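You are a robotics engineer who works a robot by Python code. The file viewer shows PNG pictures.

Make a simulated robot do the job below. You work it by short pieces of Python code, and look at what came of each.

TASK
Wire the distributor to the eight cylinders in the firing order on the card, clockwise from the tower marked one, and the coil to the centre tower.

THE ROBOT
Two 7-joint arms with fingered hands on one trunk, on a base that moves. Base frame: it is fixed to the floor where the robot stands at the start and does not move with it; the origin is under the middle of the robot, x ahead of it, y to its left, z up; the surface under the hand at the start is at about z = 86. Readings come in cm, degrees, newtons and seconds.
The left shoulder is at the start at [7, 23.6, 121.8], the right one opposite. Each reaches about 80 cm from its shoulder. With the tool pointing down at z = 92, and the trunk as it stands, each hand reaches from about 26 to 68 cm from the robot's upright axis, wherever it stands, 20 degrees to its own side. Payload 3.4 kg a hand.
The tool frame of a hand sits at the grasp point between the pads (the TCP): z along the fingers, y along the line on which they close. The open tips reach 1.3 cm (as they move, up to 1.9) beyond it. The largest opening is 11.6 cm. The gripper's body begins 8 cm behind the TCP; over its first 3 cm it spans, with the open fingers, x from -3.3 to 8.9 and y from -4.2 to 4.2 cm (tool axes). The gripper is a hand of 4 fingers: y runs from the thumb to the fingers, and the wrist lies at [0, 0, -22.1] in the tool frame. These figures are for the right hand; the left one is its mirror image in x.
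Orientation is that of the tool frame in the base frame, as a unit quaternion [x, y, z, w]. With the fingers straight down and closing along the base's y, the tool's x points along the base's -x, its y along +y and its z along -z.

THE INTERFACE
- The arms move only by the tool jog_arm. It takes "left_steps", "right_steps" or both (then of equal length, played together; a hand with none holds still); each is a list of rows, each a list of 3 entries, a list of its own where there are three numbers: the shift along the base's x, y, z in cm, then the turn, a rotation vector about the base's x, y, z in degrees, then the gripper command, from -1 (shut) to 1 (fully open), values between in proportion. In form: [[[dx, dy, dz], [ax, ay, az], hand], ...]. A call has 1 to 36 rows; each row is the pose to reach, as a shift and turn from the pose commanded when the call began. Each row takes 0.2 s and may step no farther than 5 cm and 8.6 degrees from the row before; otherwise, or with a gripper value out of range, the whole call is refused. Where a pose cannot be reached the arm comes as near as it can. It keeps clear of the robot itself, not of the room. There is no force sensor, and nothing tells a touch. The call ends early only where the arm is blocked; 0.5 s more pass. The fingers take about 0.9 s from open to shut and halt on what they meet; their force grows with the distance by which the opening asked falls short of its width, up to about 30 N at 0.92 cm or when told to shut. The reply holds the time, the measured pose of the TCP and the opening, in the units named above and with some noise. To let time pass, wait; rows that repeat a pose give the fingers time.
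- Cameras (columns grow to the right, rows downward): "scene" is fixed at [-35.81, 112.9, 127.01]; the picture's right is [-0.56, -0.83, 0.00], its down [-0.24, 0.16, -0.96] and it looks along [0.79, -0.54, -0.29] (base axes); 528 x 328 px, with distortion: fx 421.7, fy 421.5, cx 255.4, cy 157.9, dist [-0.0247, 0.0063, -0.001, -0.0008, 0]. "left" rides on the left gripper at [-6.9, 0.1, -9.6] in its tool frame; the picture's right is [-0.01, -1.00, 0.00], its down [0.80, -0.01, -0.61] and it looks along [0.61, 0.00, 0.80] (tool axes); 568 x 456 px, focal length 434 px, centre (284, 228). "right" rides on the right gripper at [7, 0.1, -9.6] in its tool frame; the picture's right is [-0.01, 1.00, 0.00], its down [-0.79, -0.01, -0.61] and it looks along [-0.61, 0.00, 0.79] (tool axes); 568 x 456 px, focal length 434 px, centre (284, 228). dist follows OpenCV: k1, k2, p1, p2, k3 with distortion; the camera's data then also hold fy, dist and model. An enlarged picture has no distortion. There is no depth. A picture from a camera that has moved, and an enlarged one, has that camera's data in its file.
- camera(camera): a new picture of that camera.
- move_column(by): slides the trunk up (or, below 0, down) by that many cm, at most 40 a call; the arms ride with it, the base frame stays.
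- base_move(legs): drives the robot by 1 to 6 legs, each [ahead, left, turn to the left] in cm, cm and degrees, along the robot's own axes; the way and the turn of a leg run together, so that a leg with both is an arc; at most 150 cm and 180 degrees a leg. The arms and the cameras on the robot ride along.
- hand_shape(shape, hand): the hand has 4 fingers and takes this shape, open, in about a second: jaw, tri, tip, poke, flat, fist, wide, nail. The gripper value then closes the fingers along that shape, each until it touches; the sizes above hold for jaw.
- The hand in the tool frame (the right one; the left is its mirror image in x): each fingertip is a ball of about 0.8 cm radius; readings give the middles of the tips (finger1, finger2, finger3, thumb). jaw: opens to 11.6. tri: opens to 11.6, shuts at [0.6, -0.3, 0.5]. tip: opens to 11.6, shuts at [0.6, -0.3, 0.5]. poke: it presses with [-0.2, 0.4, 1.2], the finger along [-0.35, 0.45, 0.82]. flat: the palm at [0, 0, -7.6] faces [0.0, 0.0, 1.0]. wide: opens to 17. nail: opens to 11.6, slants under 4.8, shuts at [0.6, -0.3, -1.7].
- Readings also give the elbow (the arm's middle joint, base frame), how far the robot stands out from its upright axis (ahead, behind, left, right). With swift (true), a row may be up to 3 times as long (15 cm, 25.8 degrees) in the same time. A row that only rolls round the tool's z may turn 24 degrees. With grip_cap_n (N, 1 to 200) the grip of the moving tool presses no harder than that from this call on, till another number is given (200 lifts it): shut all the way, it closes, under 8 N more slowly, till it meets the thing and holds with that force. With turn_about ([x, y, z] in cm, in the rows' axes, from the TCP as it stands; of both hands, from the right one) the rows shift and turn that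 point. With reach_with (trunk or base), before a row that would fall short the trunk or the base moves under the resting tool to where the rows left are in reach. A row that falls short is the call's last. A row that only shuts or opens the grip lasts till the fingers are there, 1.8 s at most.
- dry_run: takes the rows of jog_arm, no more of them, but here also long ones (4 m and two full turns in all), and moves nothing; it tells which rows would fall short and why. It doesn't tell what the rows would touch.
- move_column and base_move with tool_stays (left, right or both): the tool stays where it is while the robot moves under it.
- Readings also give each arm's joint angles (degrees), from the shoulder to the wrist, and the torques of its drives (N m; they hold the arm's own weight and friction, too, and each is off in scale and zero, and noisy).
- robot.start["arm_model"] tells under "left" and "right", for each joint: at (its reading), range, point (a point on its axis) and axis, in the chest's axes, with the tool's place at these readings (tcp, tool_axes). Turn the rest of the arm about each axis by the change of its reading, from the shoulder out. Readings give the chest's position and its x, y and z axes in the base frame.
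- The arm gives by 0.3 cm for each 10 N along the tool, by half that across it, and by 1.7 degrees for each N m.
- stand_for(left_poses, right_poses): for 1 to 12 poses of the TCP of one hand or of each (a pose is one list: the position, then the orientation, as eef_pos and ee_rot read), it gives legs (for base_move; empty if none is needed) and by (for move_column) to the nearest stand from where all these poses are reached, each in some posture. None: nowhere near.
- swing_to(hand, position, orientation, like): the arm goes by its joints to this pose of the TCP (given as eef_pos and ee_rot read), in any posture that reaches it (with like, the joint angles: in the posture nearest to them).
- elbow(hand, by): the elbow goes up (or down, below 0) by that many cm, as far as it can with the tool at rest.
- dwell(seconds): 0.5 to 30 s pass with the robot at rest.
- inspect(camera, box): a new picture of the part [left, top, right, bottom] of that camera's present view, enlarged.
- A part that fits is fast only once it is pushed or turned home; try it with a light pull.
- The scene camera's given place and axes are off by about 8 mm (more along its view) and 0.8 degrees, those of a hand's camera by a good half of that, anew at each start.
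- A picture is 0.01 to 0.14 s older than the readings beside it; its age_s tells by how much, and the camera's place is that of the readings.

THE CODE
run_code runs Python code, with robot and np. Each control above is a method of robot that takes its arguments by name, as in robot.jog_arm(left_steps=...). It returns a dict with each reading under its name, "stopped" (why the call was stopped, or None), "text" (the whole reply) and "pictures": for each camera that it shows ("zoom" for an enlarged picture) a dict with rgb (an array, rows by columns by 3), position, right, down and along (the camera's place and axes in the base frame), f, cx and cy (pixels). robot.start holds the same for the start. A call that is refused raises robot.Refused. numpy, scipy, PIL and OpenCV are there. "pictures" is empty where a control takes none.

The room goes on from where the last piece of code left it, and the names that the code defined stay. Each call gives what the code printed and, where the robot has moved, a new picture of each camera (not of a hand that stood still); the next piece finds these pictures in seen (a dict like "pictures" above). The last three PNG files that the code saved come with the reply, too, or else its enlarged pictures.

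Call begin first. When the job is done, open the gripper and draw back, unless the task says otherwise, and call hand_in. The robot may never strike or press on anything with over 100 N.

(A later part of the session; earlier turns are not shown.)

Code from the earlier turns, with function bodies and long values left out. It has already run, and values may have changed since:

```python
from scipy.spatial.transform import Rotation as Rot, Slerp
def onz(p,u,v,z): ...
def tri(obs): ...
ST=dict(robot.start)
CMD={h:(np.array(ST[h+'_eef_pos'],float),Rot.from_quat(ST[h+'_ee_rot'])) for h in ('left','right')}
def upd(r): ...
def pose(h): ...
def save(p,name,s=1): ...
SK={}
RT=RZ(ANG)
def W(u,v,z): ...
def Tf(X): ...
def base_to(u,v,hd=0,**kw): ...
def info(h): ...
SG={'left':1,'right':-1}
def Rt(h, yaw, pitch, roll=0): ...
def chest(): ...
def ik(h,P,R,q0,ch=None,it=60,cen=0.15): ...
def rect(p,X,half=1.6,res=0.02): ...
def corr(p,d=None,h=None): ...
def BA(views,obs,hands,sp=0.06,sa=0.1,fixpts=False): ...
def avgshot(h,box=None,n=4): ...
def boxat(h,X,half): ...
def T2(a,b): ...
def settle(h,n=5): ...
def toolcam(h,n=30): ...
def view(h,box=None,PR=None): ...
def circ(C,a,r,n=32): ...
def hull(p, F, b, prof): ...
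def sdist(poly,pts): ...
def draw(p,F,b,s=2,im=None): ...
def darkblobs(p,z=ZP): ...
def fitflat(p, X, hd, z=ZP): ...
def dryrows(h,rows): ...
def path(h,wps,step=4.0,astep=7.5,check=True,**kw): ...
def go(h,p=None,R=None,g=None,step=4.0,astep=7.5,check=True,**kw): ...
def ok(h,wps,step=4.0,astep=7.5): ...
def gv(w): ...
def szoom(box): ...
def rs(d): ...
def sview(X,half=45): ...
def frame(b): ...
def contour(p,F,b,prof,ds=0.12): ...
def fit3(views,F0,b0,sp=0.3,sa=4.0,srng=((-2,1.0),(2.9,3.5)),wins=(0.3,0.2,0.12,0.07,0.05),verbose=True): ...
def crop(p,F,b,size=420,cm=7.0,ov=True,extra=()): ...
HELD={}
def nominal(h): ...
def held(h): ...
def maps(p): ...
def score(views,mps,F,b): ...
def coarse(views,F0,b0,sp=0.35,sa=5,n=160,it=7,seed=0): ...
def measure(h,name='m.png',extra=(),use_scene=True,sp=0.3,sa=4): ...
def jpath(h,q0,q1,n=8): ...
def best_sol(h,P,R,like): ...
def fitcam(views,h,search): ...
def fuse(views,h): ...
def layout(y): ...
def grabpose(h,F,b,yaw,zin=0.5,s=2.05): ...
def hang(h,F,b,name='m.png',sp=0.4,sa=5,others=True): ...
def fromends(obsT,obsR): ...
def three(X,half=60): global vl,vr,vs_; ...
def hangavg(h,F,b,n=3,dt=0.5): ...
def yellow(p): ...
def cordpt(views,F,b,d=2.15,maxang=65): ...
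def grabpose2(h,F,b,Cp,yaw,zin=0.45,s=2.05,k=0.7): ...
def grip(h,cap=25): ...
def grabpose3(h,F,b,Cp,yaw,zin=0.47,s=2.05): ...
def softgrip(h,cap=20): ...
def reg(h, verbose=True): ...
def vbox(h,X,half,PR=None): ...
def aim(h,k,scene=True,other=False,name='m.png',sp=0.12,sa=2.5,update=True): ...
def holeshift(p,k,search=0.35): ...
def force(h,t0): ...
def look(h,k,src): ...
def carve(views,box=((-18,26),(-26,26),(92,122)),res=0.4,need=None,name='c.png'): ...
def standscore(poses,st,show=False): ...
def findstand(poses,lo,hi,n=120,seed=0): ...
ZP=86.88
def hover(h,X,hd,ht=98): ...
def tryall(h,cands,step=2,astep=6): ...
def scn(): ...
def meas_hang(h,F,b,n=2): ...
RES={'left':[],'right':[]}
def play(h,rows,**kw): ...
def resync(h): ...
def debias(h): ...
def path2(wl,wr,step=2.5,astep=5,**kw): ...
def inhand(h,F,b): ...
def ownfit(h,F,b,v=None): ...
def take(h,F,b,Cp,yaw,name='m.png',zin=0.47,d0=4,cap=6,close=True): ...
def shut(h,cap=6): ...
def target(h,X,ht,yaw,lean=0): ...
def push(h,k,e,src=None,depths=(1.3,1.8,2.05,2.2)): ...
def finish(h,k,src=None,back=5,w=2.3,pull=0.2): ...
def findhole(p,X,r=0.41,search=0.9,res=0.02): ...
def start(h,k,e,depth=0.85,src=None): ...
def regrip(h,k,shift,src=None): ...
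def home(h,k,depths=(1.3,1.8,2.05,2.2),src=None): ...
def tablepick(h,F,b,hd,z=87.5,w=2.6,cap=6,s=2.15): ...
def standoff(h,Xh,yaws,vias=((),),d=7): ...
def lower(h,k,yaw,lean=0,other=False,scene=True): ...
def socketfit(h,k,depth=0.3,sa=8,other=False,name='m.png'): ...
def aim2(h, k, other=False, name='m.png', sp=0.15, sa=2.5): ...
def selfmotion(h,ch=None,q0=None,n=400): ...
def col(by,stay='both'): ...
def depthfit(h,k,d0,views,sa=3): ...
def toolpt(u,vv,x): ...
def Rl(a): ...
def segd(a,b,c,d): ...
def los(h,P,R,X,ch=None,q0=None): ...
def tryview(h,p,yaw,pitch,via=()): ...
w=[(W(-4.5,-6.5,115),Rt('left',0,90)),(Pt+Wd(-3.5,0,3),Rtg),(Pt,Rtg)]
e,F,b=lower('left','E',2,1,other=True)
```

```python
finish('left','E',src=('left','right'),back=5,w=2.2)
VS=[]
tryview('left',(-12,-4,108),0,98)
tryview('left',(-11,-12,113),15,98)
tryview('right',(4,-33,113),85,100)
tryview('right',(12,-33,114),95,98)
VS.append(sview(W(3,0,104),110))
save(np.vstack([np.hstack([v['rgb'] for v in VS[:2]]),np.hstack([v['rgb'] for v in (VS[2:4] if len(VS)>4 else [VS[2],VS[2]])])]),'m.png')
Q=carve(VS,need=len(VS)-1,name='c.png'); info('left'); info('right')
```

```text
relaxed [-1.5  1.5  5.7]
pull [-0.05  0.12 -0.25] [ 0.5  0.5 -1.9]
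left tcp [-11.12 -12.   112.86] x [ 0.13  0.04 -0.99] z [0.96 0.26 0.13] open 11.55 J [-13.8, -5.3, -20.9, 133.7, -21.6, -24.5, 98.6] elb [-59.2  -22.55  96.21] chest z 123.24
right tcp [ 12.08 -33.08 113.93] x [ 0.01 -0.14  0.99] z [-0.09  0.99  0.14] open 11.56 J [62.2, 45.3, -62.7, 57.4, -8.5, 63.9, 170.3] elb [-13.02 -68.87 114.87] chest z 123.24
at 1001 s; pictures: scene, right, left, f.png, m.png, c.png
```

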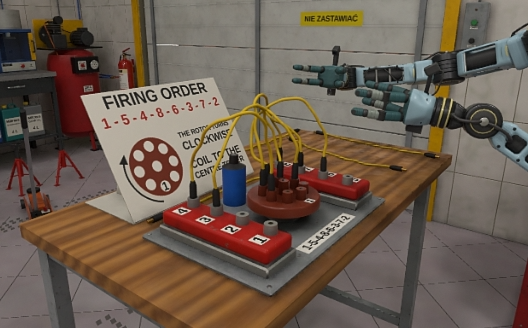

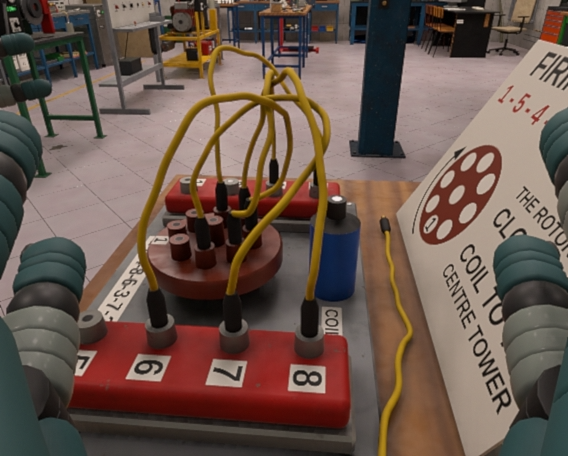

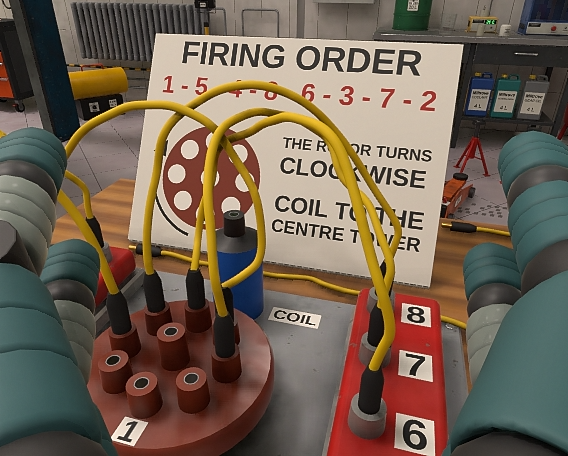

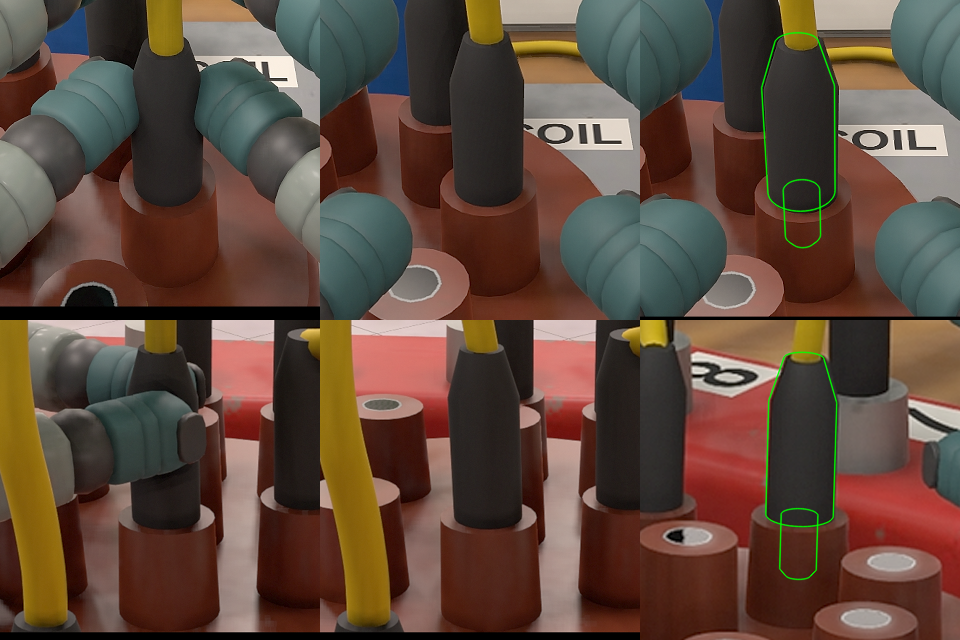

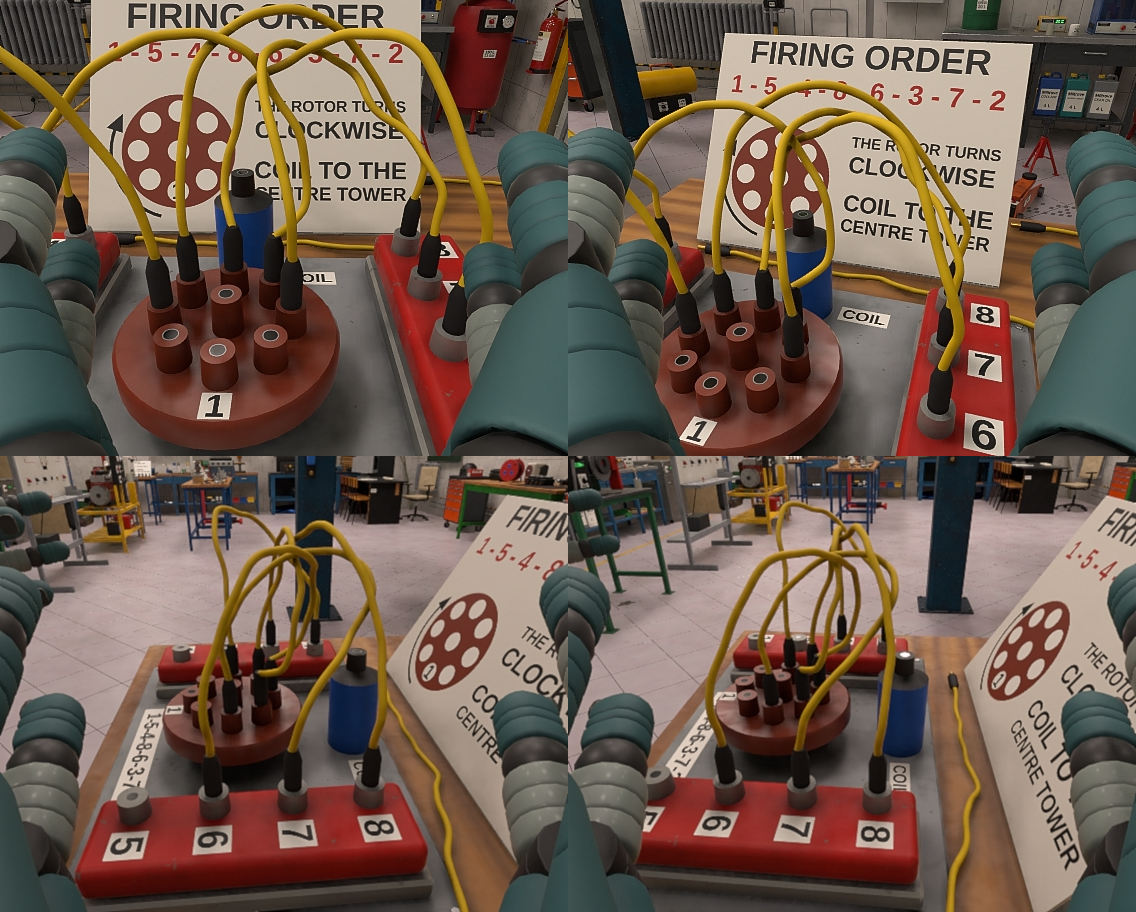

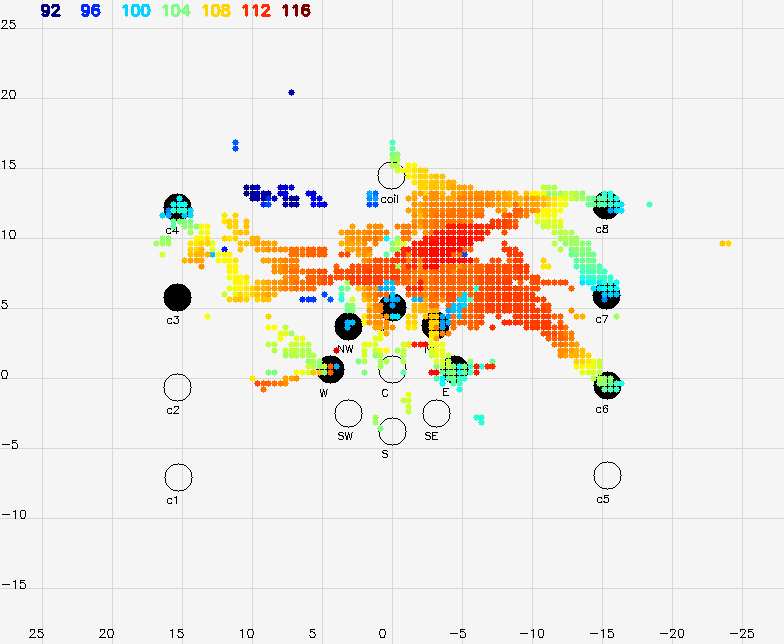

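```python
w=tryall('right',[[(W(10,-42,116),Rt('right',60,90),gv(6)),(W(8,-45,116),Rt('right',25,75))],[(W(10,-42,116),Rt('right',70,90),gv(6)),(W(8,-45,116),Rt('right',40,80))]],step=3); path('right',w,step=3); info('right')
go('left',g=gv(4)); col(7,stay=None); info('left')
P,R=W(4,-50,118),Rt('right',24,50)
q,e_,m,pts=ik('right',P,R,[40,30,-40,100,50,-70,90],chest(),it=60,cen=0.2); print(q.round(0),e_,m); print(jpath('right',ST['right_joint angles'],q,6).round(1)); print(ok('right',[(P,R)]))
```

```text
0 every row is in reach
right tcp [  8.05 -45.03 115.81] x [0.23 0.11 0.97] z [ 0.87  0.42 -0.26] open 6.03 J [12.6, 64.2, -10.1, 135.9, 17.8, -58.1, 144.1] elb [-22.68 -80.55 111.8 ] chest z 123.26
chest 130.21 []
left tcp [-11.04 -11.87 119.77] x [ 0.13  0.04 -0.99] z [0.96 0.26 0.13] open 3.94 J [-13.6, -5.0, -20.7, 133.6, -21.5, -24.5, 98.9] elb [-59.35 -22.18 103.2 ] chest z 130.21
[ 10.  58.   4. 137.  44. -84. 126.] 2.692262630604162e-14 7.267480697453578
[[  7.8 -45.2 122.9   0.9   0.4  -0.3   0.2   0.1   1. ]
 [  7.7 -46.2 122.1   0.9   0.4  -0.3   0.3   0.1   0.9]
 [  7.3 -47.  121.3   0.8   0.4  -0.4   0.4   0.1   0.9]
 [  6.8 -47.9 120.5   0.8   0.3  -0.5   0.4   0.2   0.9]
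 [  6.  -48.6 119.6   0.8   0.3  -0.5   0.5   0.2   0.9]
 [  5.1 -49.3 118.8   0.7   0.3  -0.6   0.5   0.2   0.8]
 [  4.  -50.  118.    0.7   0.3  -0.6   0.6   0.3   0.8]]
(True, 'every row is in reach')
at 1009 s; pictures: scene, right, left
```

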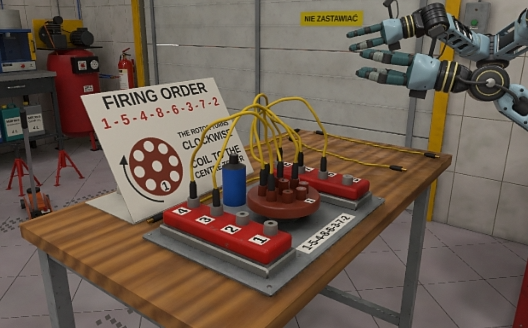

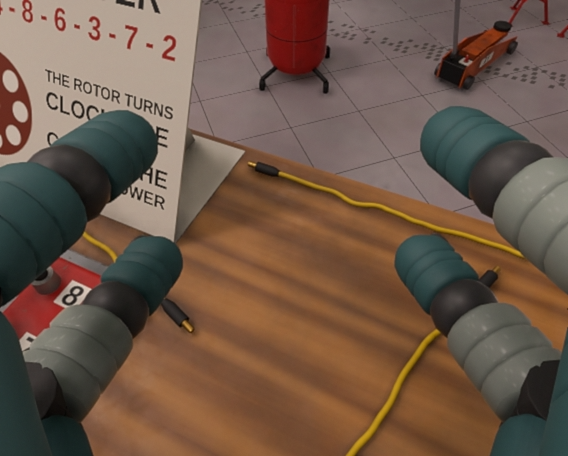

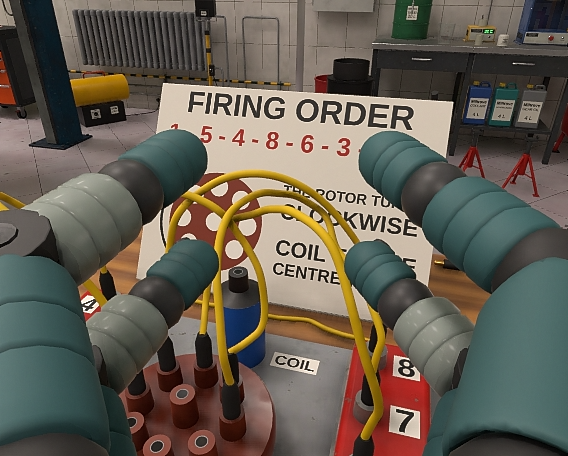

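```python
base_to(-57,-32,0); info('left')
w=tryall('right',[[(W(0,-56,114),Rt('right',0,45)),(W(2,-52,108),Rt('right',0,20))]],step=3,astep=7); path('right',w); info('right'); vr=view('right')
```

```text
base [-56.79 -32.1 ] -0.5
left tcp [ -5.52 -22.24 119.83] x [ 0.14 -0.02 -0.99] z [ 0.98 -0.16  0.14] open 3.94 J [-13.8, -5.1, -20.6, 133.5, -21.5, -24.0, 99.0] elb [-53.67 -11.69 102.9 ] chest z 130.32
0 every row is in reach
right tcp [  2.19 -52.3  108.06] x [ 0.94 -0.    0.34] z [ 0.34 -0.   -0.94] open 6.03 J [53.5, 29.6, -40.0, 90.8, 42.8, -99.8, 125.0] elb [-28.74 -67.98 117.35] chest z 130.08
at 1014 s; pictures: scene, right, left
```

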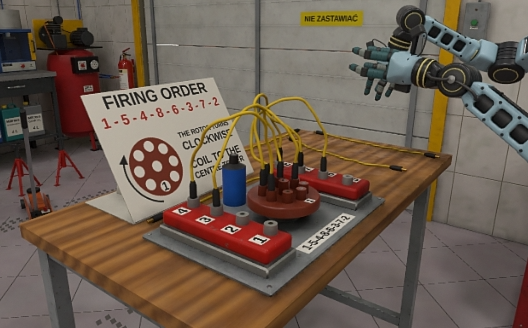

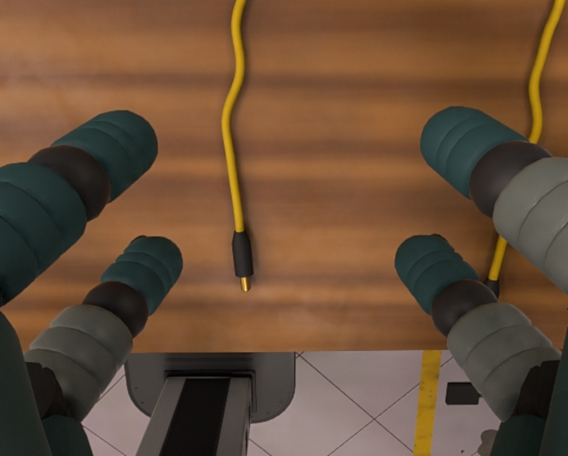

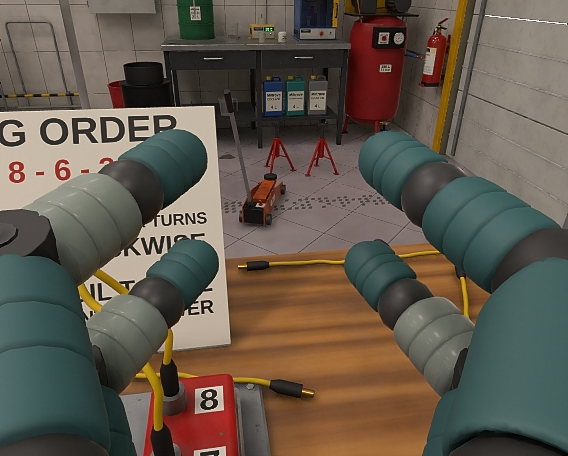

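```python
w=tryall('left',[[(W(-10,-21,113),Rt('left',-5,90))]],step=3); path('left',w,step=3)
X=onz(vr,242,254,ZP); d=Tf(onz(vr,239,232,ZP))-Tf(onz(vr,245,277,ZP)); hd=np.degrees(np.arctan2(d[1],d[0])); print(Tf(X),hd)
F,b,hd=hover('right',X,hd); a=tablepick('right',F,b,hd)
if a:
    w=tryall('right',[[(W(-2,-48,102),Rt('right',12,15)),(W(1,-46,120),Rt('right',45,55)),(W(0,-43,134),Rt('right',70,85)),(W(-2,-42,140),Rt('right',75,90))]],step=2.5,astep=6)
    path('right',w,step=2,astep=5); info('right'); print(grip('right',6)); upd(robot.dwell(seconds=12)); vr=view('right'); s=scn(); vl=view('left')
```

```text
0 every row is in reach
[ -6.87 -48.48  86.88] 5.090521877992777
plug [ -8.54 -48.57  86.88] hd 3.4 rms 0.37 off -1.87
debias right 4 [ 0.15 -0.23  0.01] [-0.1   0.08 -0.04]
plug [ -8.48 -48.61  86.88] hd 3.2 rms 0.39 off -1.85
z err -0.07
gap plug 2.59 gap cord 1.88 mid -0.03
0 every row is in reach
right tcp [ -1.82 -42.16 140.  ] x [ 0. -0.  1.] z [0.26 0.97 0.  ] open 0.12 J [53.9, 25.7, -9.7, 93.0, 103.2, -71.1, 55.3] elb [-28.11 -67.23 117.89] chest z 130.2
gap plug 2.59 gap cord 1.88 mid -0.03
True
at 1043 s; pictures: scene, right, left, f.png, m.png
```

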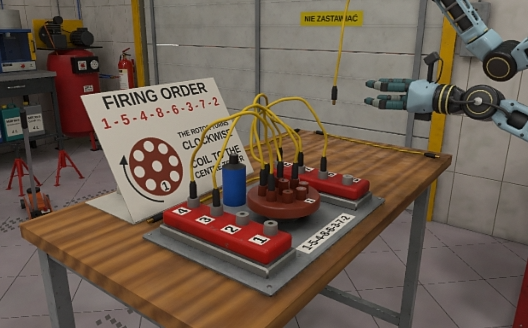

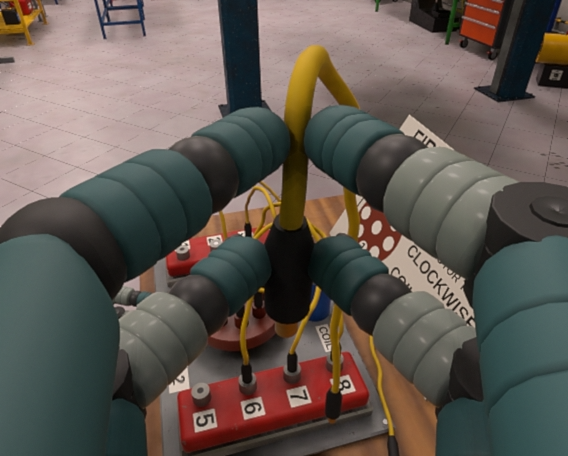

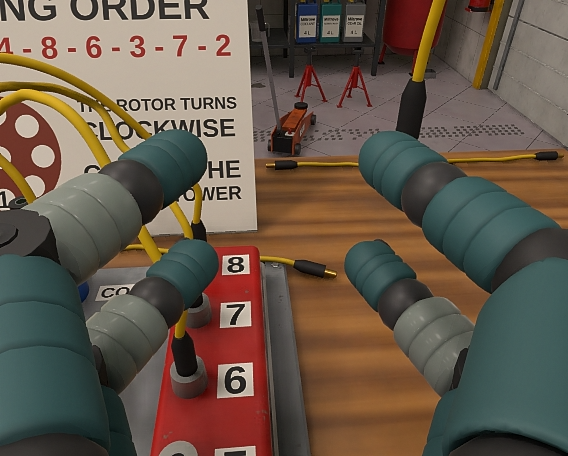

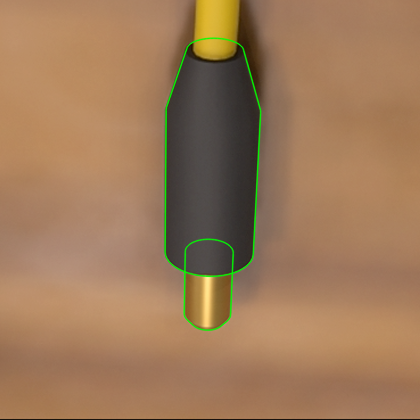

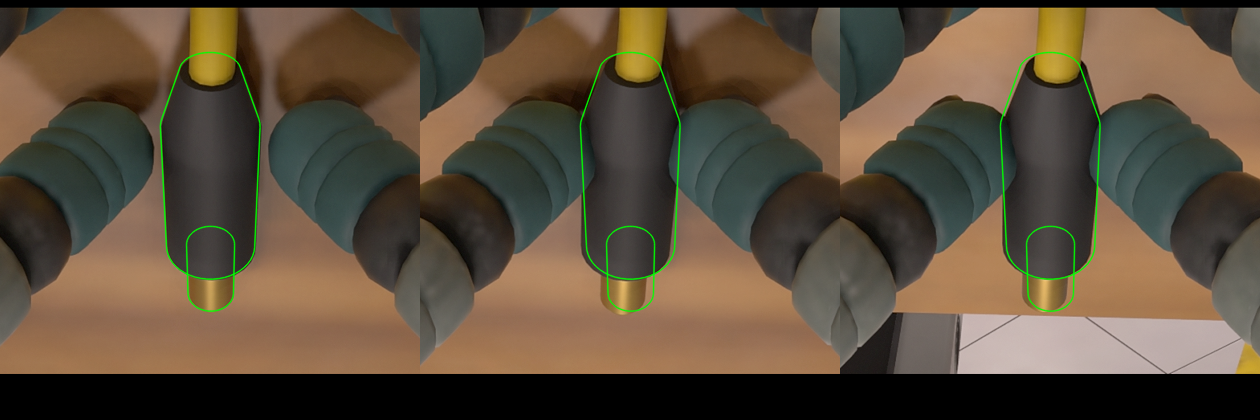

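```python
Xh,res=tri([(vr,333,403),(s,334,93),(vl,410,110)]); print(Tf(Xh),res)
F,b,yaw=standoff('left',Xh,[-15,-10,-5,0]); F,b,Cp,off=meas_hang('left',F,b)
take('left',F,b,Cp,yaw,zin=0.40,close=False); info('left'); print(CMD['left'][1].inv().apply(pose('left')[0]-CMD['left'][0]))
```

```text
[  5.38 -30.4  110.04] [0.20237419706444043, 0.12251134082865617, 0.12452697898753945]
-15 every row is in reach
debias left 5 [ 0.04 -0.18 -0.1 ] [ 0.1  -0.1   0.01]
left tcp [ -1.82 -28.69 112.13] x [ 0.  0. -1.] z [ 0.97 -0.26  0.  ] open 3.94 J [-6.6, -4.8, -24.5, 117.4, -23.1, -23.7, 104.0] elb [-50.6  -11.98 102.89] chest z 130.21
fit n [99, 145] med cm 0.008
hang score 8.1 [  5.38 -30.55 108.39] [-0.    0.01  1.  ]
fit n [99, 145] med cm 0.008
hang score 8.0 [  5.38 -30.55 108.39] [-0.    0.01  1.  ]
fit n [100, 145] med cm 0.008
hang score 8.0 [  5.39 -30.56 108.39] [-0.    0.01  1.  ]
cord off [-0.05 -0.14 -0.  ] 0.3
planned [1.9 0.  0.4] own [ 1.85 -0.18  0.37]
own+scene [ 1.92 -0.17  0.48]
left tcp [  5.08 -30.53 112.43] x [ 0.01  0.02 -1.  ] z [ 0.97 -0.26  0.  ] open 2.52 J [7.3, -8.0, -22.6, 101.7, -23.5, -22.3, 105.9] elb [-43.48 -13.43 104.01] chest z 130.24
[-0.09 -0.02  0.11]
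at 1053 s; pictures: scene, left, h.png, m.png
```

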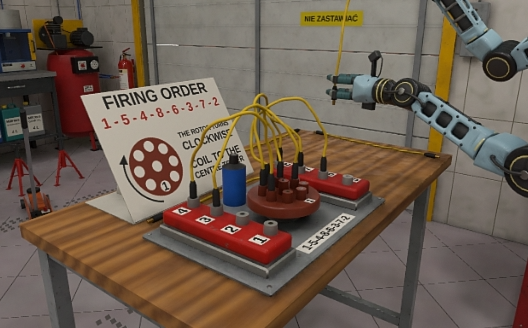

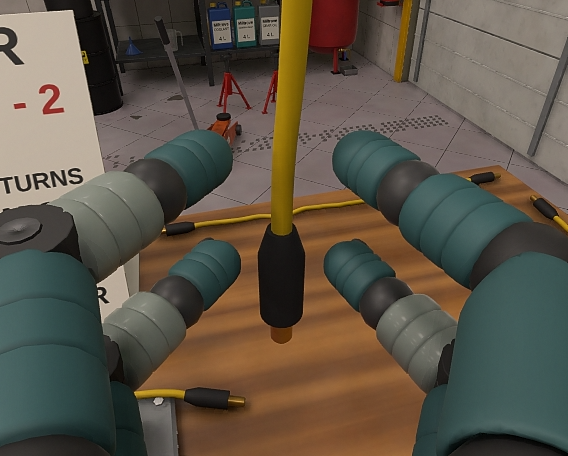

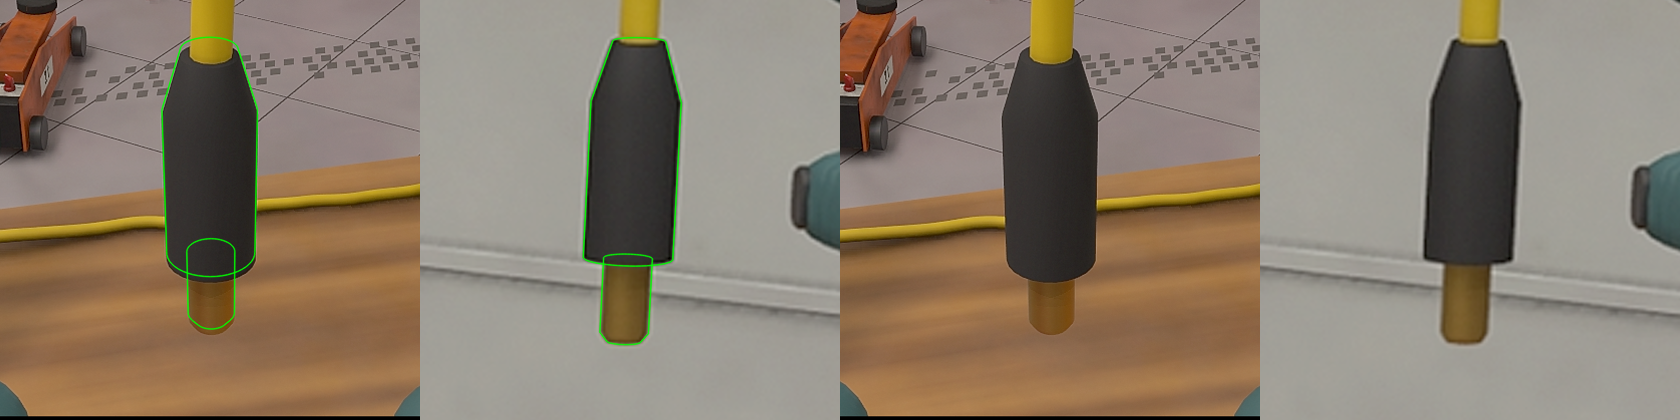

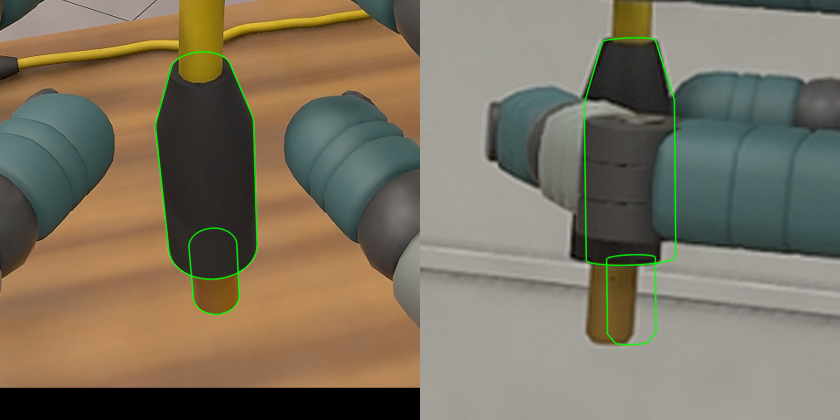

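```python
P,R=CMD['left']; go('left',P+R.apply([-0.04,0,0.1]),R,check=False); P,R=CMD['left']; HELD['left']=(R.inv().apply(F-P),R.inv().apply(b))
F1,b1,v=ownfit('left',F,b); print('own',inhand('left',F1,b1))
a,im=shut('left'); save(np.hstack(im),'m.png'); F1,b1,v=ownfit('left',*held('left')); print('own',inhand('left',F1,b1))
```

```text
own (array([ 1.84, -0.1 ,  0.3 ]), array([-1.  ,  0.03, -0.  ]))
gap plug 2.68 gap cord 1.92 mid -0.06
after [ 1.93 -0.09  0.65] [-1.    0.03  0.08]
own (array([ 1.88, -0.11,  0.55]), array([-1.  ,  0.03,  0.06]))
at 1058 s; pictures: scene, left, m.png
```

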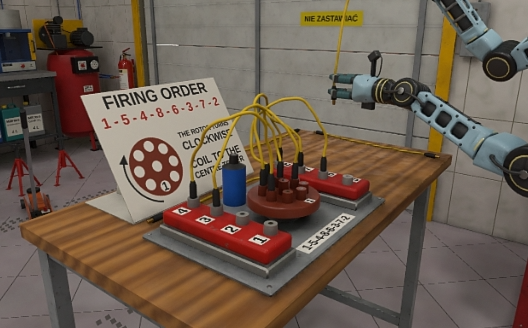

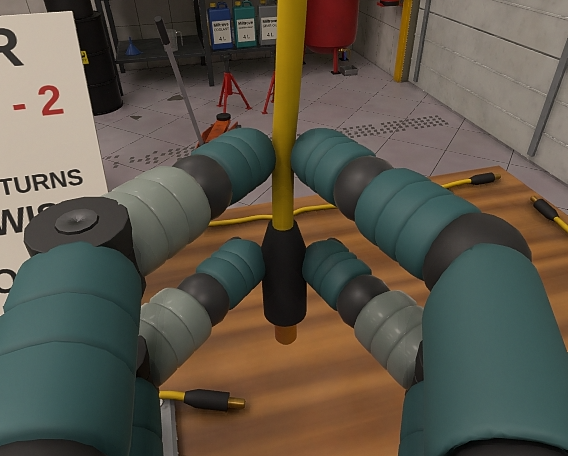

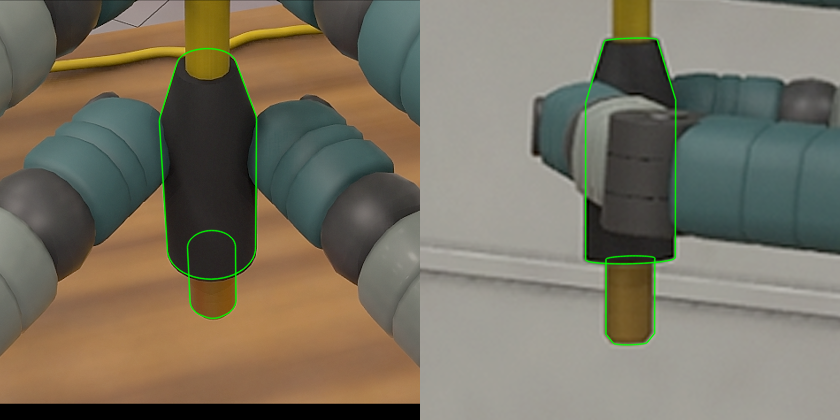

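```python
go('left',g=gv(2.5)); P,R=CMD['left']; go('left',P+R.apply([0,0,0.22]),R,check=False); upd(robot.dwell(seconds=3))
F1,b1,v=ownfit('left',F,b); print('own',inhand('left',F1,b1)); P,R=CMD['left']; HELD['left']=(R.inv().apply(F1-P),R.inv().apply(b1))
a,im=shut('left'); save(np.hstack(im),'m.png'); F1,b1,v=ownfit('left',*held('left')); print('own',inhand('left',F1,b1))
```

```text
own (array([ 1.91, -0.09,  0.17]), array([-1.  ,  0.03, -0.  ]))
gap plug 2.51 gap cord 1.96 mid 0.04
after [ 1.93 -0.07  0.22] [-1.    0.04  0.08]
own (array([ 1.98, -0.08,  0.21]), array([-1.  ,  0.04,  0.08]))
at 1065 s; pictures: scene, m.png
```

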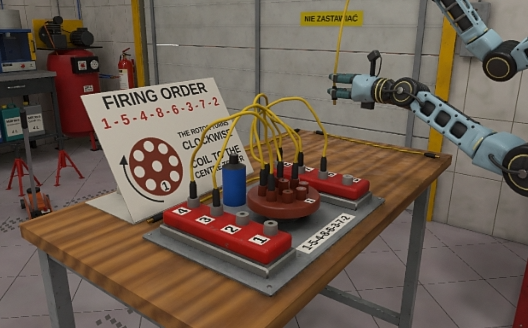

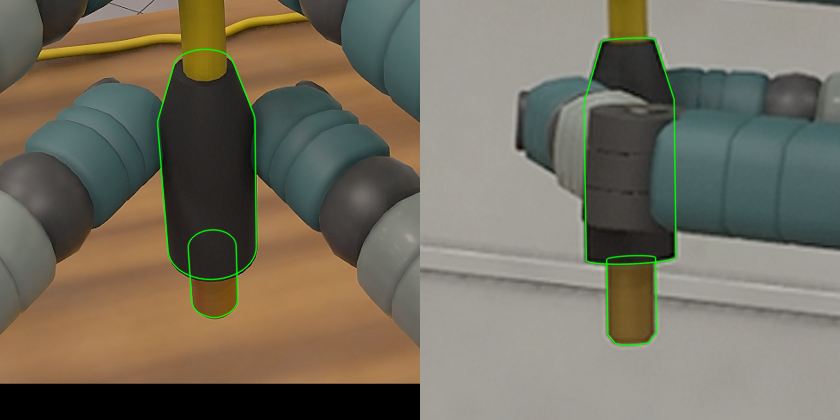

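```python
go('left',g=gv(2.5)); P,R=CMD['left']; go('left',P+R.apply([0,0,-0.11]),R,check=False); upd(robot.dwell(seconds=3))
F1,b1,v=ownfit('left',F,b); print('own',inhand('left',F1,b1)); P,R=CMD['left']; HELD['left']=(R.inv().apply(F1-P),R.inv().apply(b1))
a,im=shut('left'); save(np.hstack(im),'m.png'); F1,b1,v=ownfit('left',*held('left')); print('own',inhand('left',F1,b1))
```

```text
own (array([ 1.93, -0.16,  0.24]), array([-1.  ,  0.03,  0.  ]))
gap plug 2.58 gap cord 1.81 mid 0.02
after [ 1.99 -0.02  0.36] [-0.99 -0.02  0.11]
own (array([ 1.99, -0.02,  0.27]), array([-1.  , -0.02,  0.09]))
at 1072 s; pictures: scene, m.png
```

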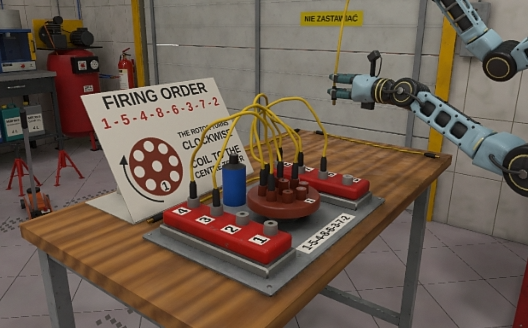

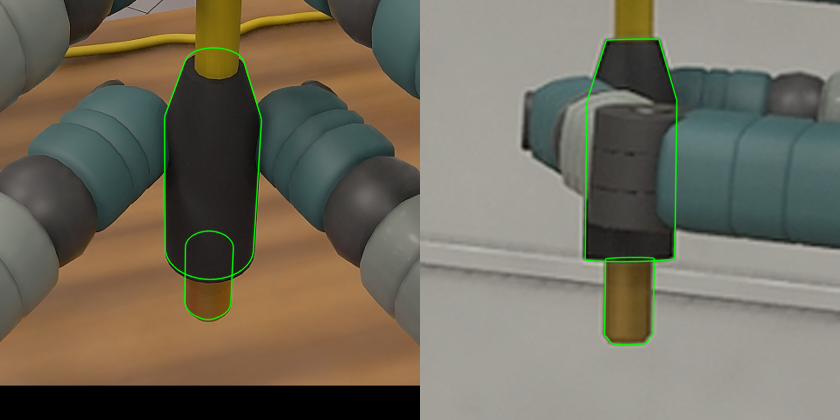

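```python
def tipfwd(h,deg,dz=0):
    P,R=CMD[h]; piv=P+R.apply([1.9*SG[h],0,0.4]); R2=R*Rot.from_rotvec([0,np.radians(deg)*SG[h],0]); return piv-R2.apply([1.9*SG[h],0,0.4])+R2.apply([0,0,dz]),R2
P2,R2=tipfwd('left',4); P,R=CMD['left']; print('upper pair moves',R.inv().apply(P2+R2.apply([-1.9,0,0.4])-P-R.apply([-1.9,0,0.4])))
go('left',g=gv(2.5)); go('left',P2,R2,check=False); upd(robot.dwell(seconds=3))
F1,b1,v=ownfit('left',F,b); print('own',inhand('left',F1,b1)); P,R=CMD['left']; HELD['left']=(R.inv().apply(F1-P),R.inv().apply(b1))
a,im=shut('left'); save(np.hstack(im),'m.png'); F1,b1,v=ownfit('left',*held('left')); print('own',inhand('left',F1,b1))
```

```text
upper pair moves [0.01 0.   0.27]
own (array([ 1.94, -0.18,  0.28]), array([-1.  ,  0.03, -0.07]))
gap plug 2.82 gap cord 1.88 mid 0.03
after [ 1.95 -0.1   0.61] [-1.    0.01 -0.05]
own (array([ 1.91, -0.13,  0.5 ]), array([-1.  ,  0.01, -0.06]))
at 1080 s; pictures: scene, left, m.png
```

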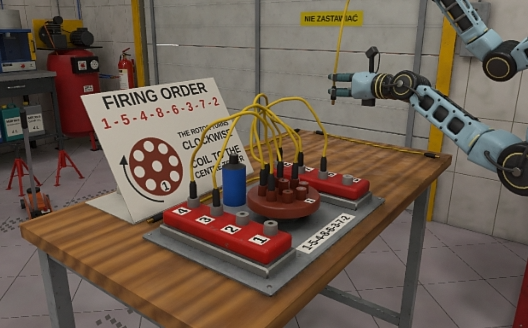

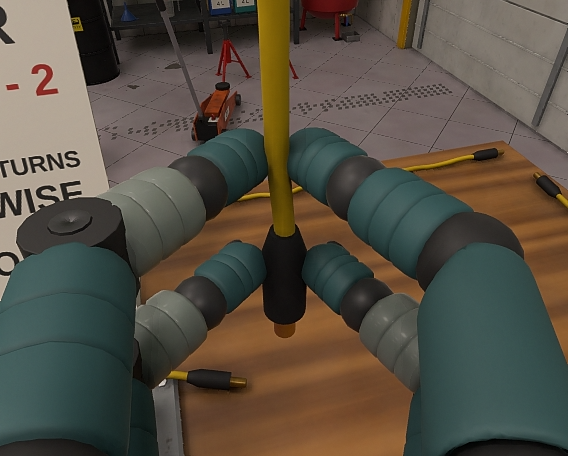

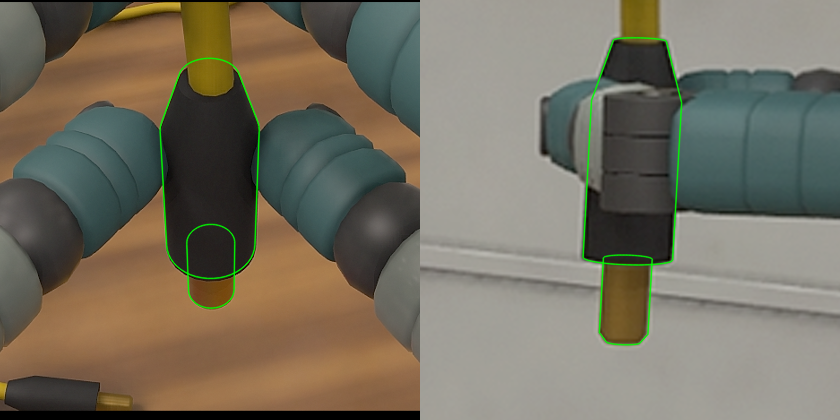

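```python
RL=CMD['left'][1]
path2([(W(5,-25,124),RL),(W(4.5,-21,139),RL)],[(W(0,-42,128),Rt('right',68,90)),(W(1,-36,113.5),Rt('right',55,90))],step=1.2,astep=3)
print(grip('left',6),grip('right',6)); info('right'); info('left'); s=scn(); save(s,'f.png')
go('right',g=gv(4)); P,R=CMD['right']; go('right',P-R.apply([0,0,7]),R,step=2); go('right',W(-3,-42,109),Rt('right',48,108),step=2,astep=5)
upd(robot.dwell(seconds=15)); vr=view('right'); s=scn(); vl=view('left'); info('right')
```

```text
gap plug 2.48 gap cord 1.88 mid -0.05
gap plug 2.46 gap cord 1.93 mid 0.05
True True
right tcp [  1.07 -36.23 113.4 ] x [ 0. -0.  1.] z [0.57 0.82 0.  ] open 0.12 J [15.8, 15.3, -15.0, 99.9, 85.0, -41.5, 31.9] elb [-40.4  -62.3  105.23] chest z 130.22
left tcp [  4.52 -20.95 138.98] x [-0.06  0.04 -1.  ] z [ 0.96 -0.26 -0.07] open 0.2 J [45.2, 0.4, -12.3, 117.6, 6.9, -74.8, 95.1] elb [-28.52  -9.13 113.19] chest z 130.22
right tcp [ -2.83 -42.16 108.96] x [-0.21 -0.23  0.95] z [0.64 0.71 0.31] open 4.03 J [-1.2, 2.3, 1.2, 95.5, 112.3, -49.8, -9.9] elb [-47.69 -56.89 102.76] chest z 130.22
at 1106 s; pictures: scene, right, left, f.png
```

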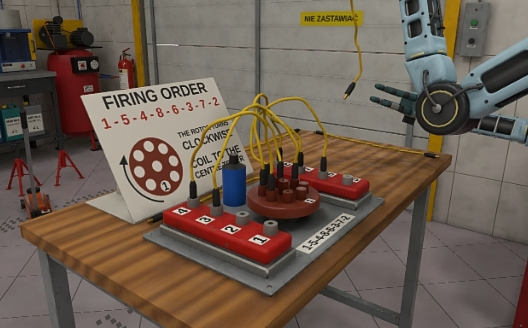

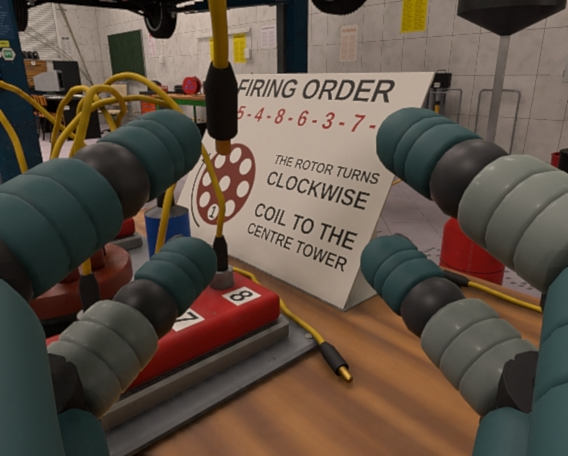

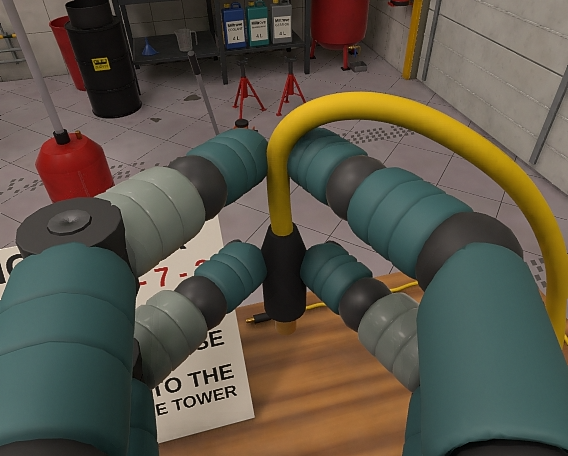

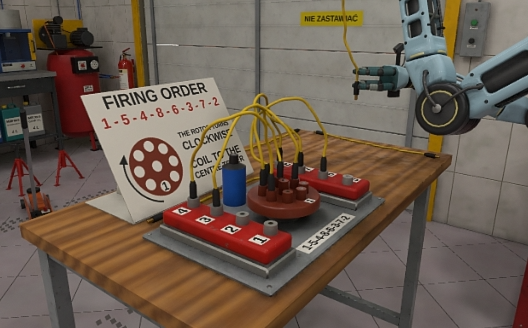

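```python
F1,b1,v=ownfit('left',*held('left')); print('left own',inhand('left',F1,b1)); grip('left',6)
Xa,r1=tri([(vr,223,152),(s,344,99)]); Xb,r2=tri([(vr,221,66),(s,354,83)]); print(Tf(Xa),Tf(Xb),r1,r2,np.linalg.norm(Xa-Xb))
b=(Xb-Xa)/np.linalg.norm(Xb-Xa); F=Xa+1.4*b
F,b=hang('right',F,b,sp=0.5,sa=8)
yaw=45; Pg,Rg,zg=grabpose('right',F,b,yaw,0.4); RES['right']=[]; print(RT.inv().apply(zg),ok('right',[(Pg-zg*9,Rg),(Pg,Rg)]))
for dd in (9,8,7.5,7): go('right',Pg-zg*dd,Rg,step=2,astep=5)
debias('right'); F,b=hangavg('right',F,b,2); info('right')
```

```text
left own (array([ 1.88, -0.11,  0.54]), array([-1.  ,  0.03, -0.08]))
gap plug 2.48 gap cord 1.88 mid -0.05
[  2.66 -30.79 108.75] [  1.23 -33.13 112.82] [0.033898412381572714, 0.033898412381564144] [0.0065947720054270725, 0.006594772005433965] 4.899478573225774
fit n [132, 135] med cm 0.011
hang score 9.0 [  2.25 -31.45 109.95] [-0.3  -0.47  0.83]
[0.65 0.54 0.54] (True, 'every row is in reach')
debias right 4 [ 0.05  0.04 -0.03] [ 0.07  0.05 -0.24]
fit n [95, 135] med cm 0.008
hang score 8.5 [  2.32 -31.63 109.97] [-0.3  -0.47  0.83]
fit n [98, 135] med cm 0.009
hang score 8.6 [  2.32 -31.62 109.97] [-0.3  -0.47  0.83]
right tcp [ -3.78 -37.38 109.13] x [-0.3  -0.47  0.83] z [0.65 0.53 0.54] open 4.03 J [-2.4, -9.9, -2.3, 86.2, 130.5, -51.7, -31.0] elb [-48.33 -51.27 103.01] chest z 130.2
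at 1111 s; pictures: scene, right, m.png, h.png
```

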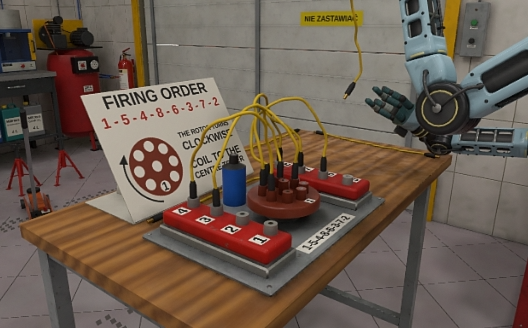

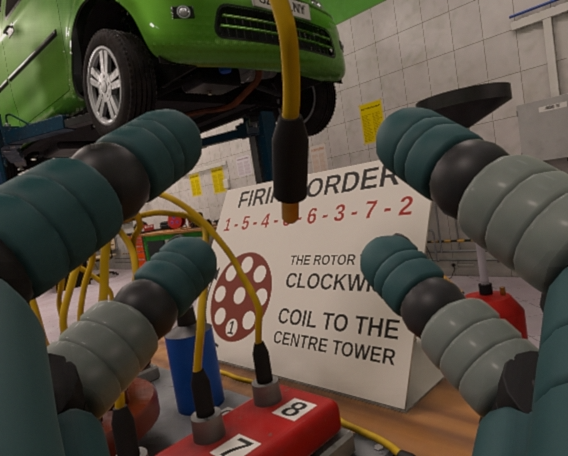

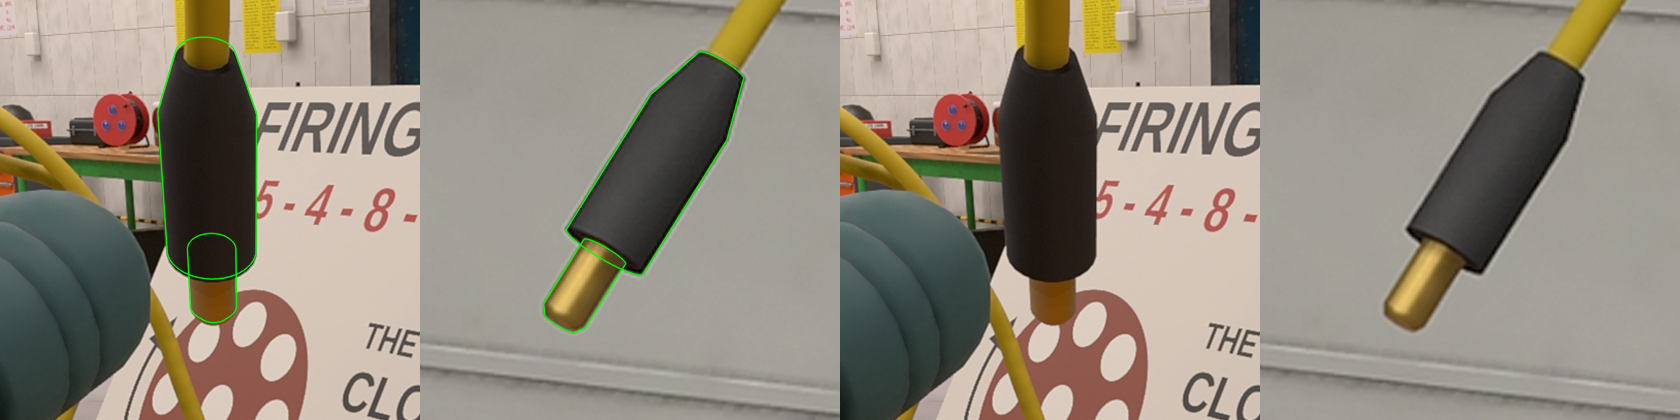

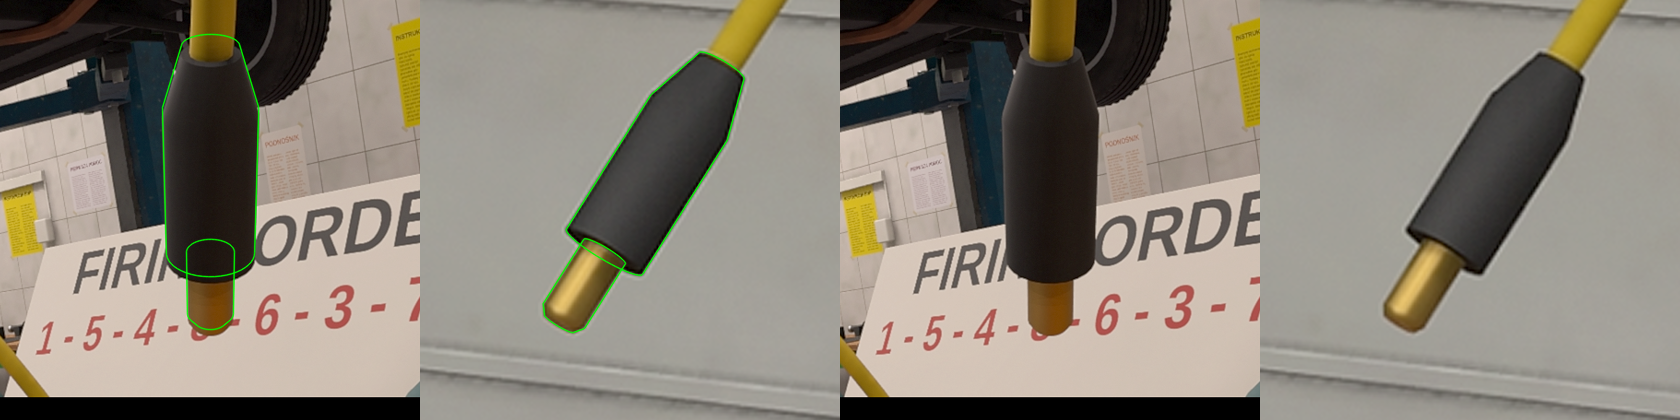

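```python
take('right',F,b,F+5.85*b,yaw,zin=0.42,close=False); info('right'); print(CMD['right'][1].inv().apply(pose('right')[0]-CMD['right'][0]))
```

```text
planned [-1.9  -0.    0.42] own [-1.99  0.01  0.36]
own+scene [-1.91  0.01  0.42]
right tcp [  0.8  -33.94 113.06] x [-0.3  -0.47  0.83] z [0.65 0.54 0.54] open 2.6 J [7.6, -9.0, -8.4, 81.4, 133.8, -43.4, -32.5] elb [-43.72 -51.13 103.98] chest z 130.18
[ 0.16  0.11 -0.13]
at 1114 s; pictures: scene, right, m.png
```

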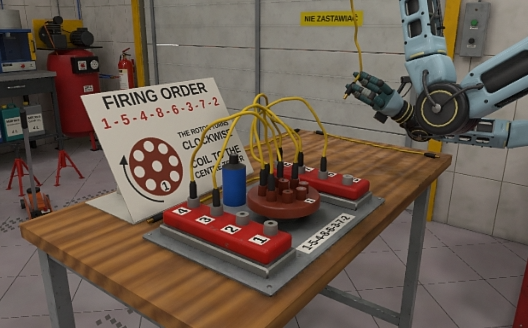

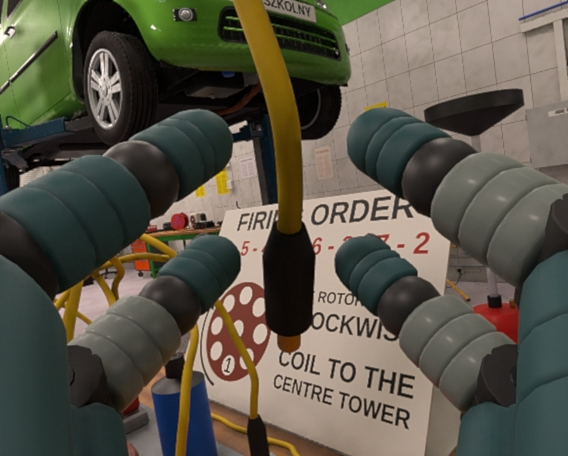

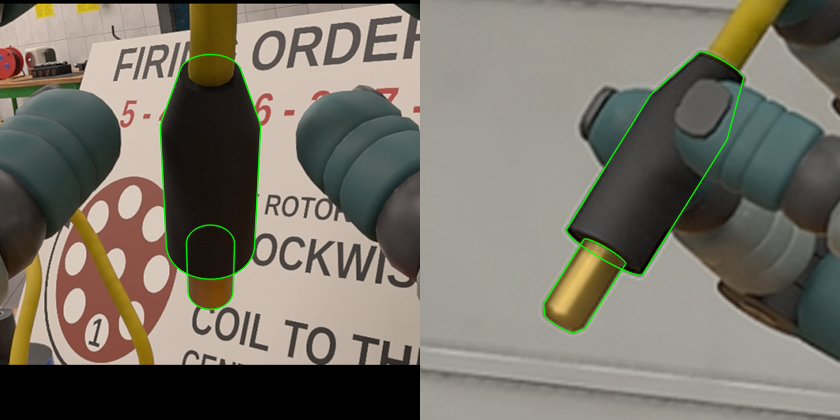

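```python
P,R=CMD['right']; Fh,bh=held('right'); go('right',P+R.apply([-0.1,0,0.08]),R,check=False); P,R=CMD['right']; HELD['right']=(R.inv().apply(Fh-P),R.inv().apply(bh))
a,im=shut('right'); save(np.hstack(im),'m.png'); F1,b1,v=ownfit('right',*held('right')); print('own',inhand('right',F1,b1)); print(grip('left',6))
poses=[('right','C',*target('right',SK['C'],-2,0)),('right','Cup',W(-6,0,108),Rt('right',0,90)),('left','hold',W(-1,12,122),Rt('left',-15,90))]
best=findstand(poses,[-66,-20,118,-25],[-50,20,134,15])
```

```text
gap plug 2.75 gap cord 1.92 mid -0.01
after [-1.8   0.02  0.3 ] [1.   0.05 0.08]
own (array([-1.85,  0.02,  0.3 ]), array([1.  , 0.06, 0.07]))
gap plug 2.48 gap cord 1.88 mid -0.05
True
[-53.  20. 133. -11.] 21.9
   right C [ -7.   0. -17.  86.  23.  17.  62.] 0.0 23 [-50.96  -3.64 105.59]
   right Cup [-25.  -3. -15. 120. -13.  -7.  94.] 0.0 20 [-58.61  -0.74 107.11]
   left hold [  4.  -2. -41. 123. -50. -50. 129.] 0.0 21 [-38.34  38.27 106.09]
at 1118 s; pictures: scene, right, m.png
```

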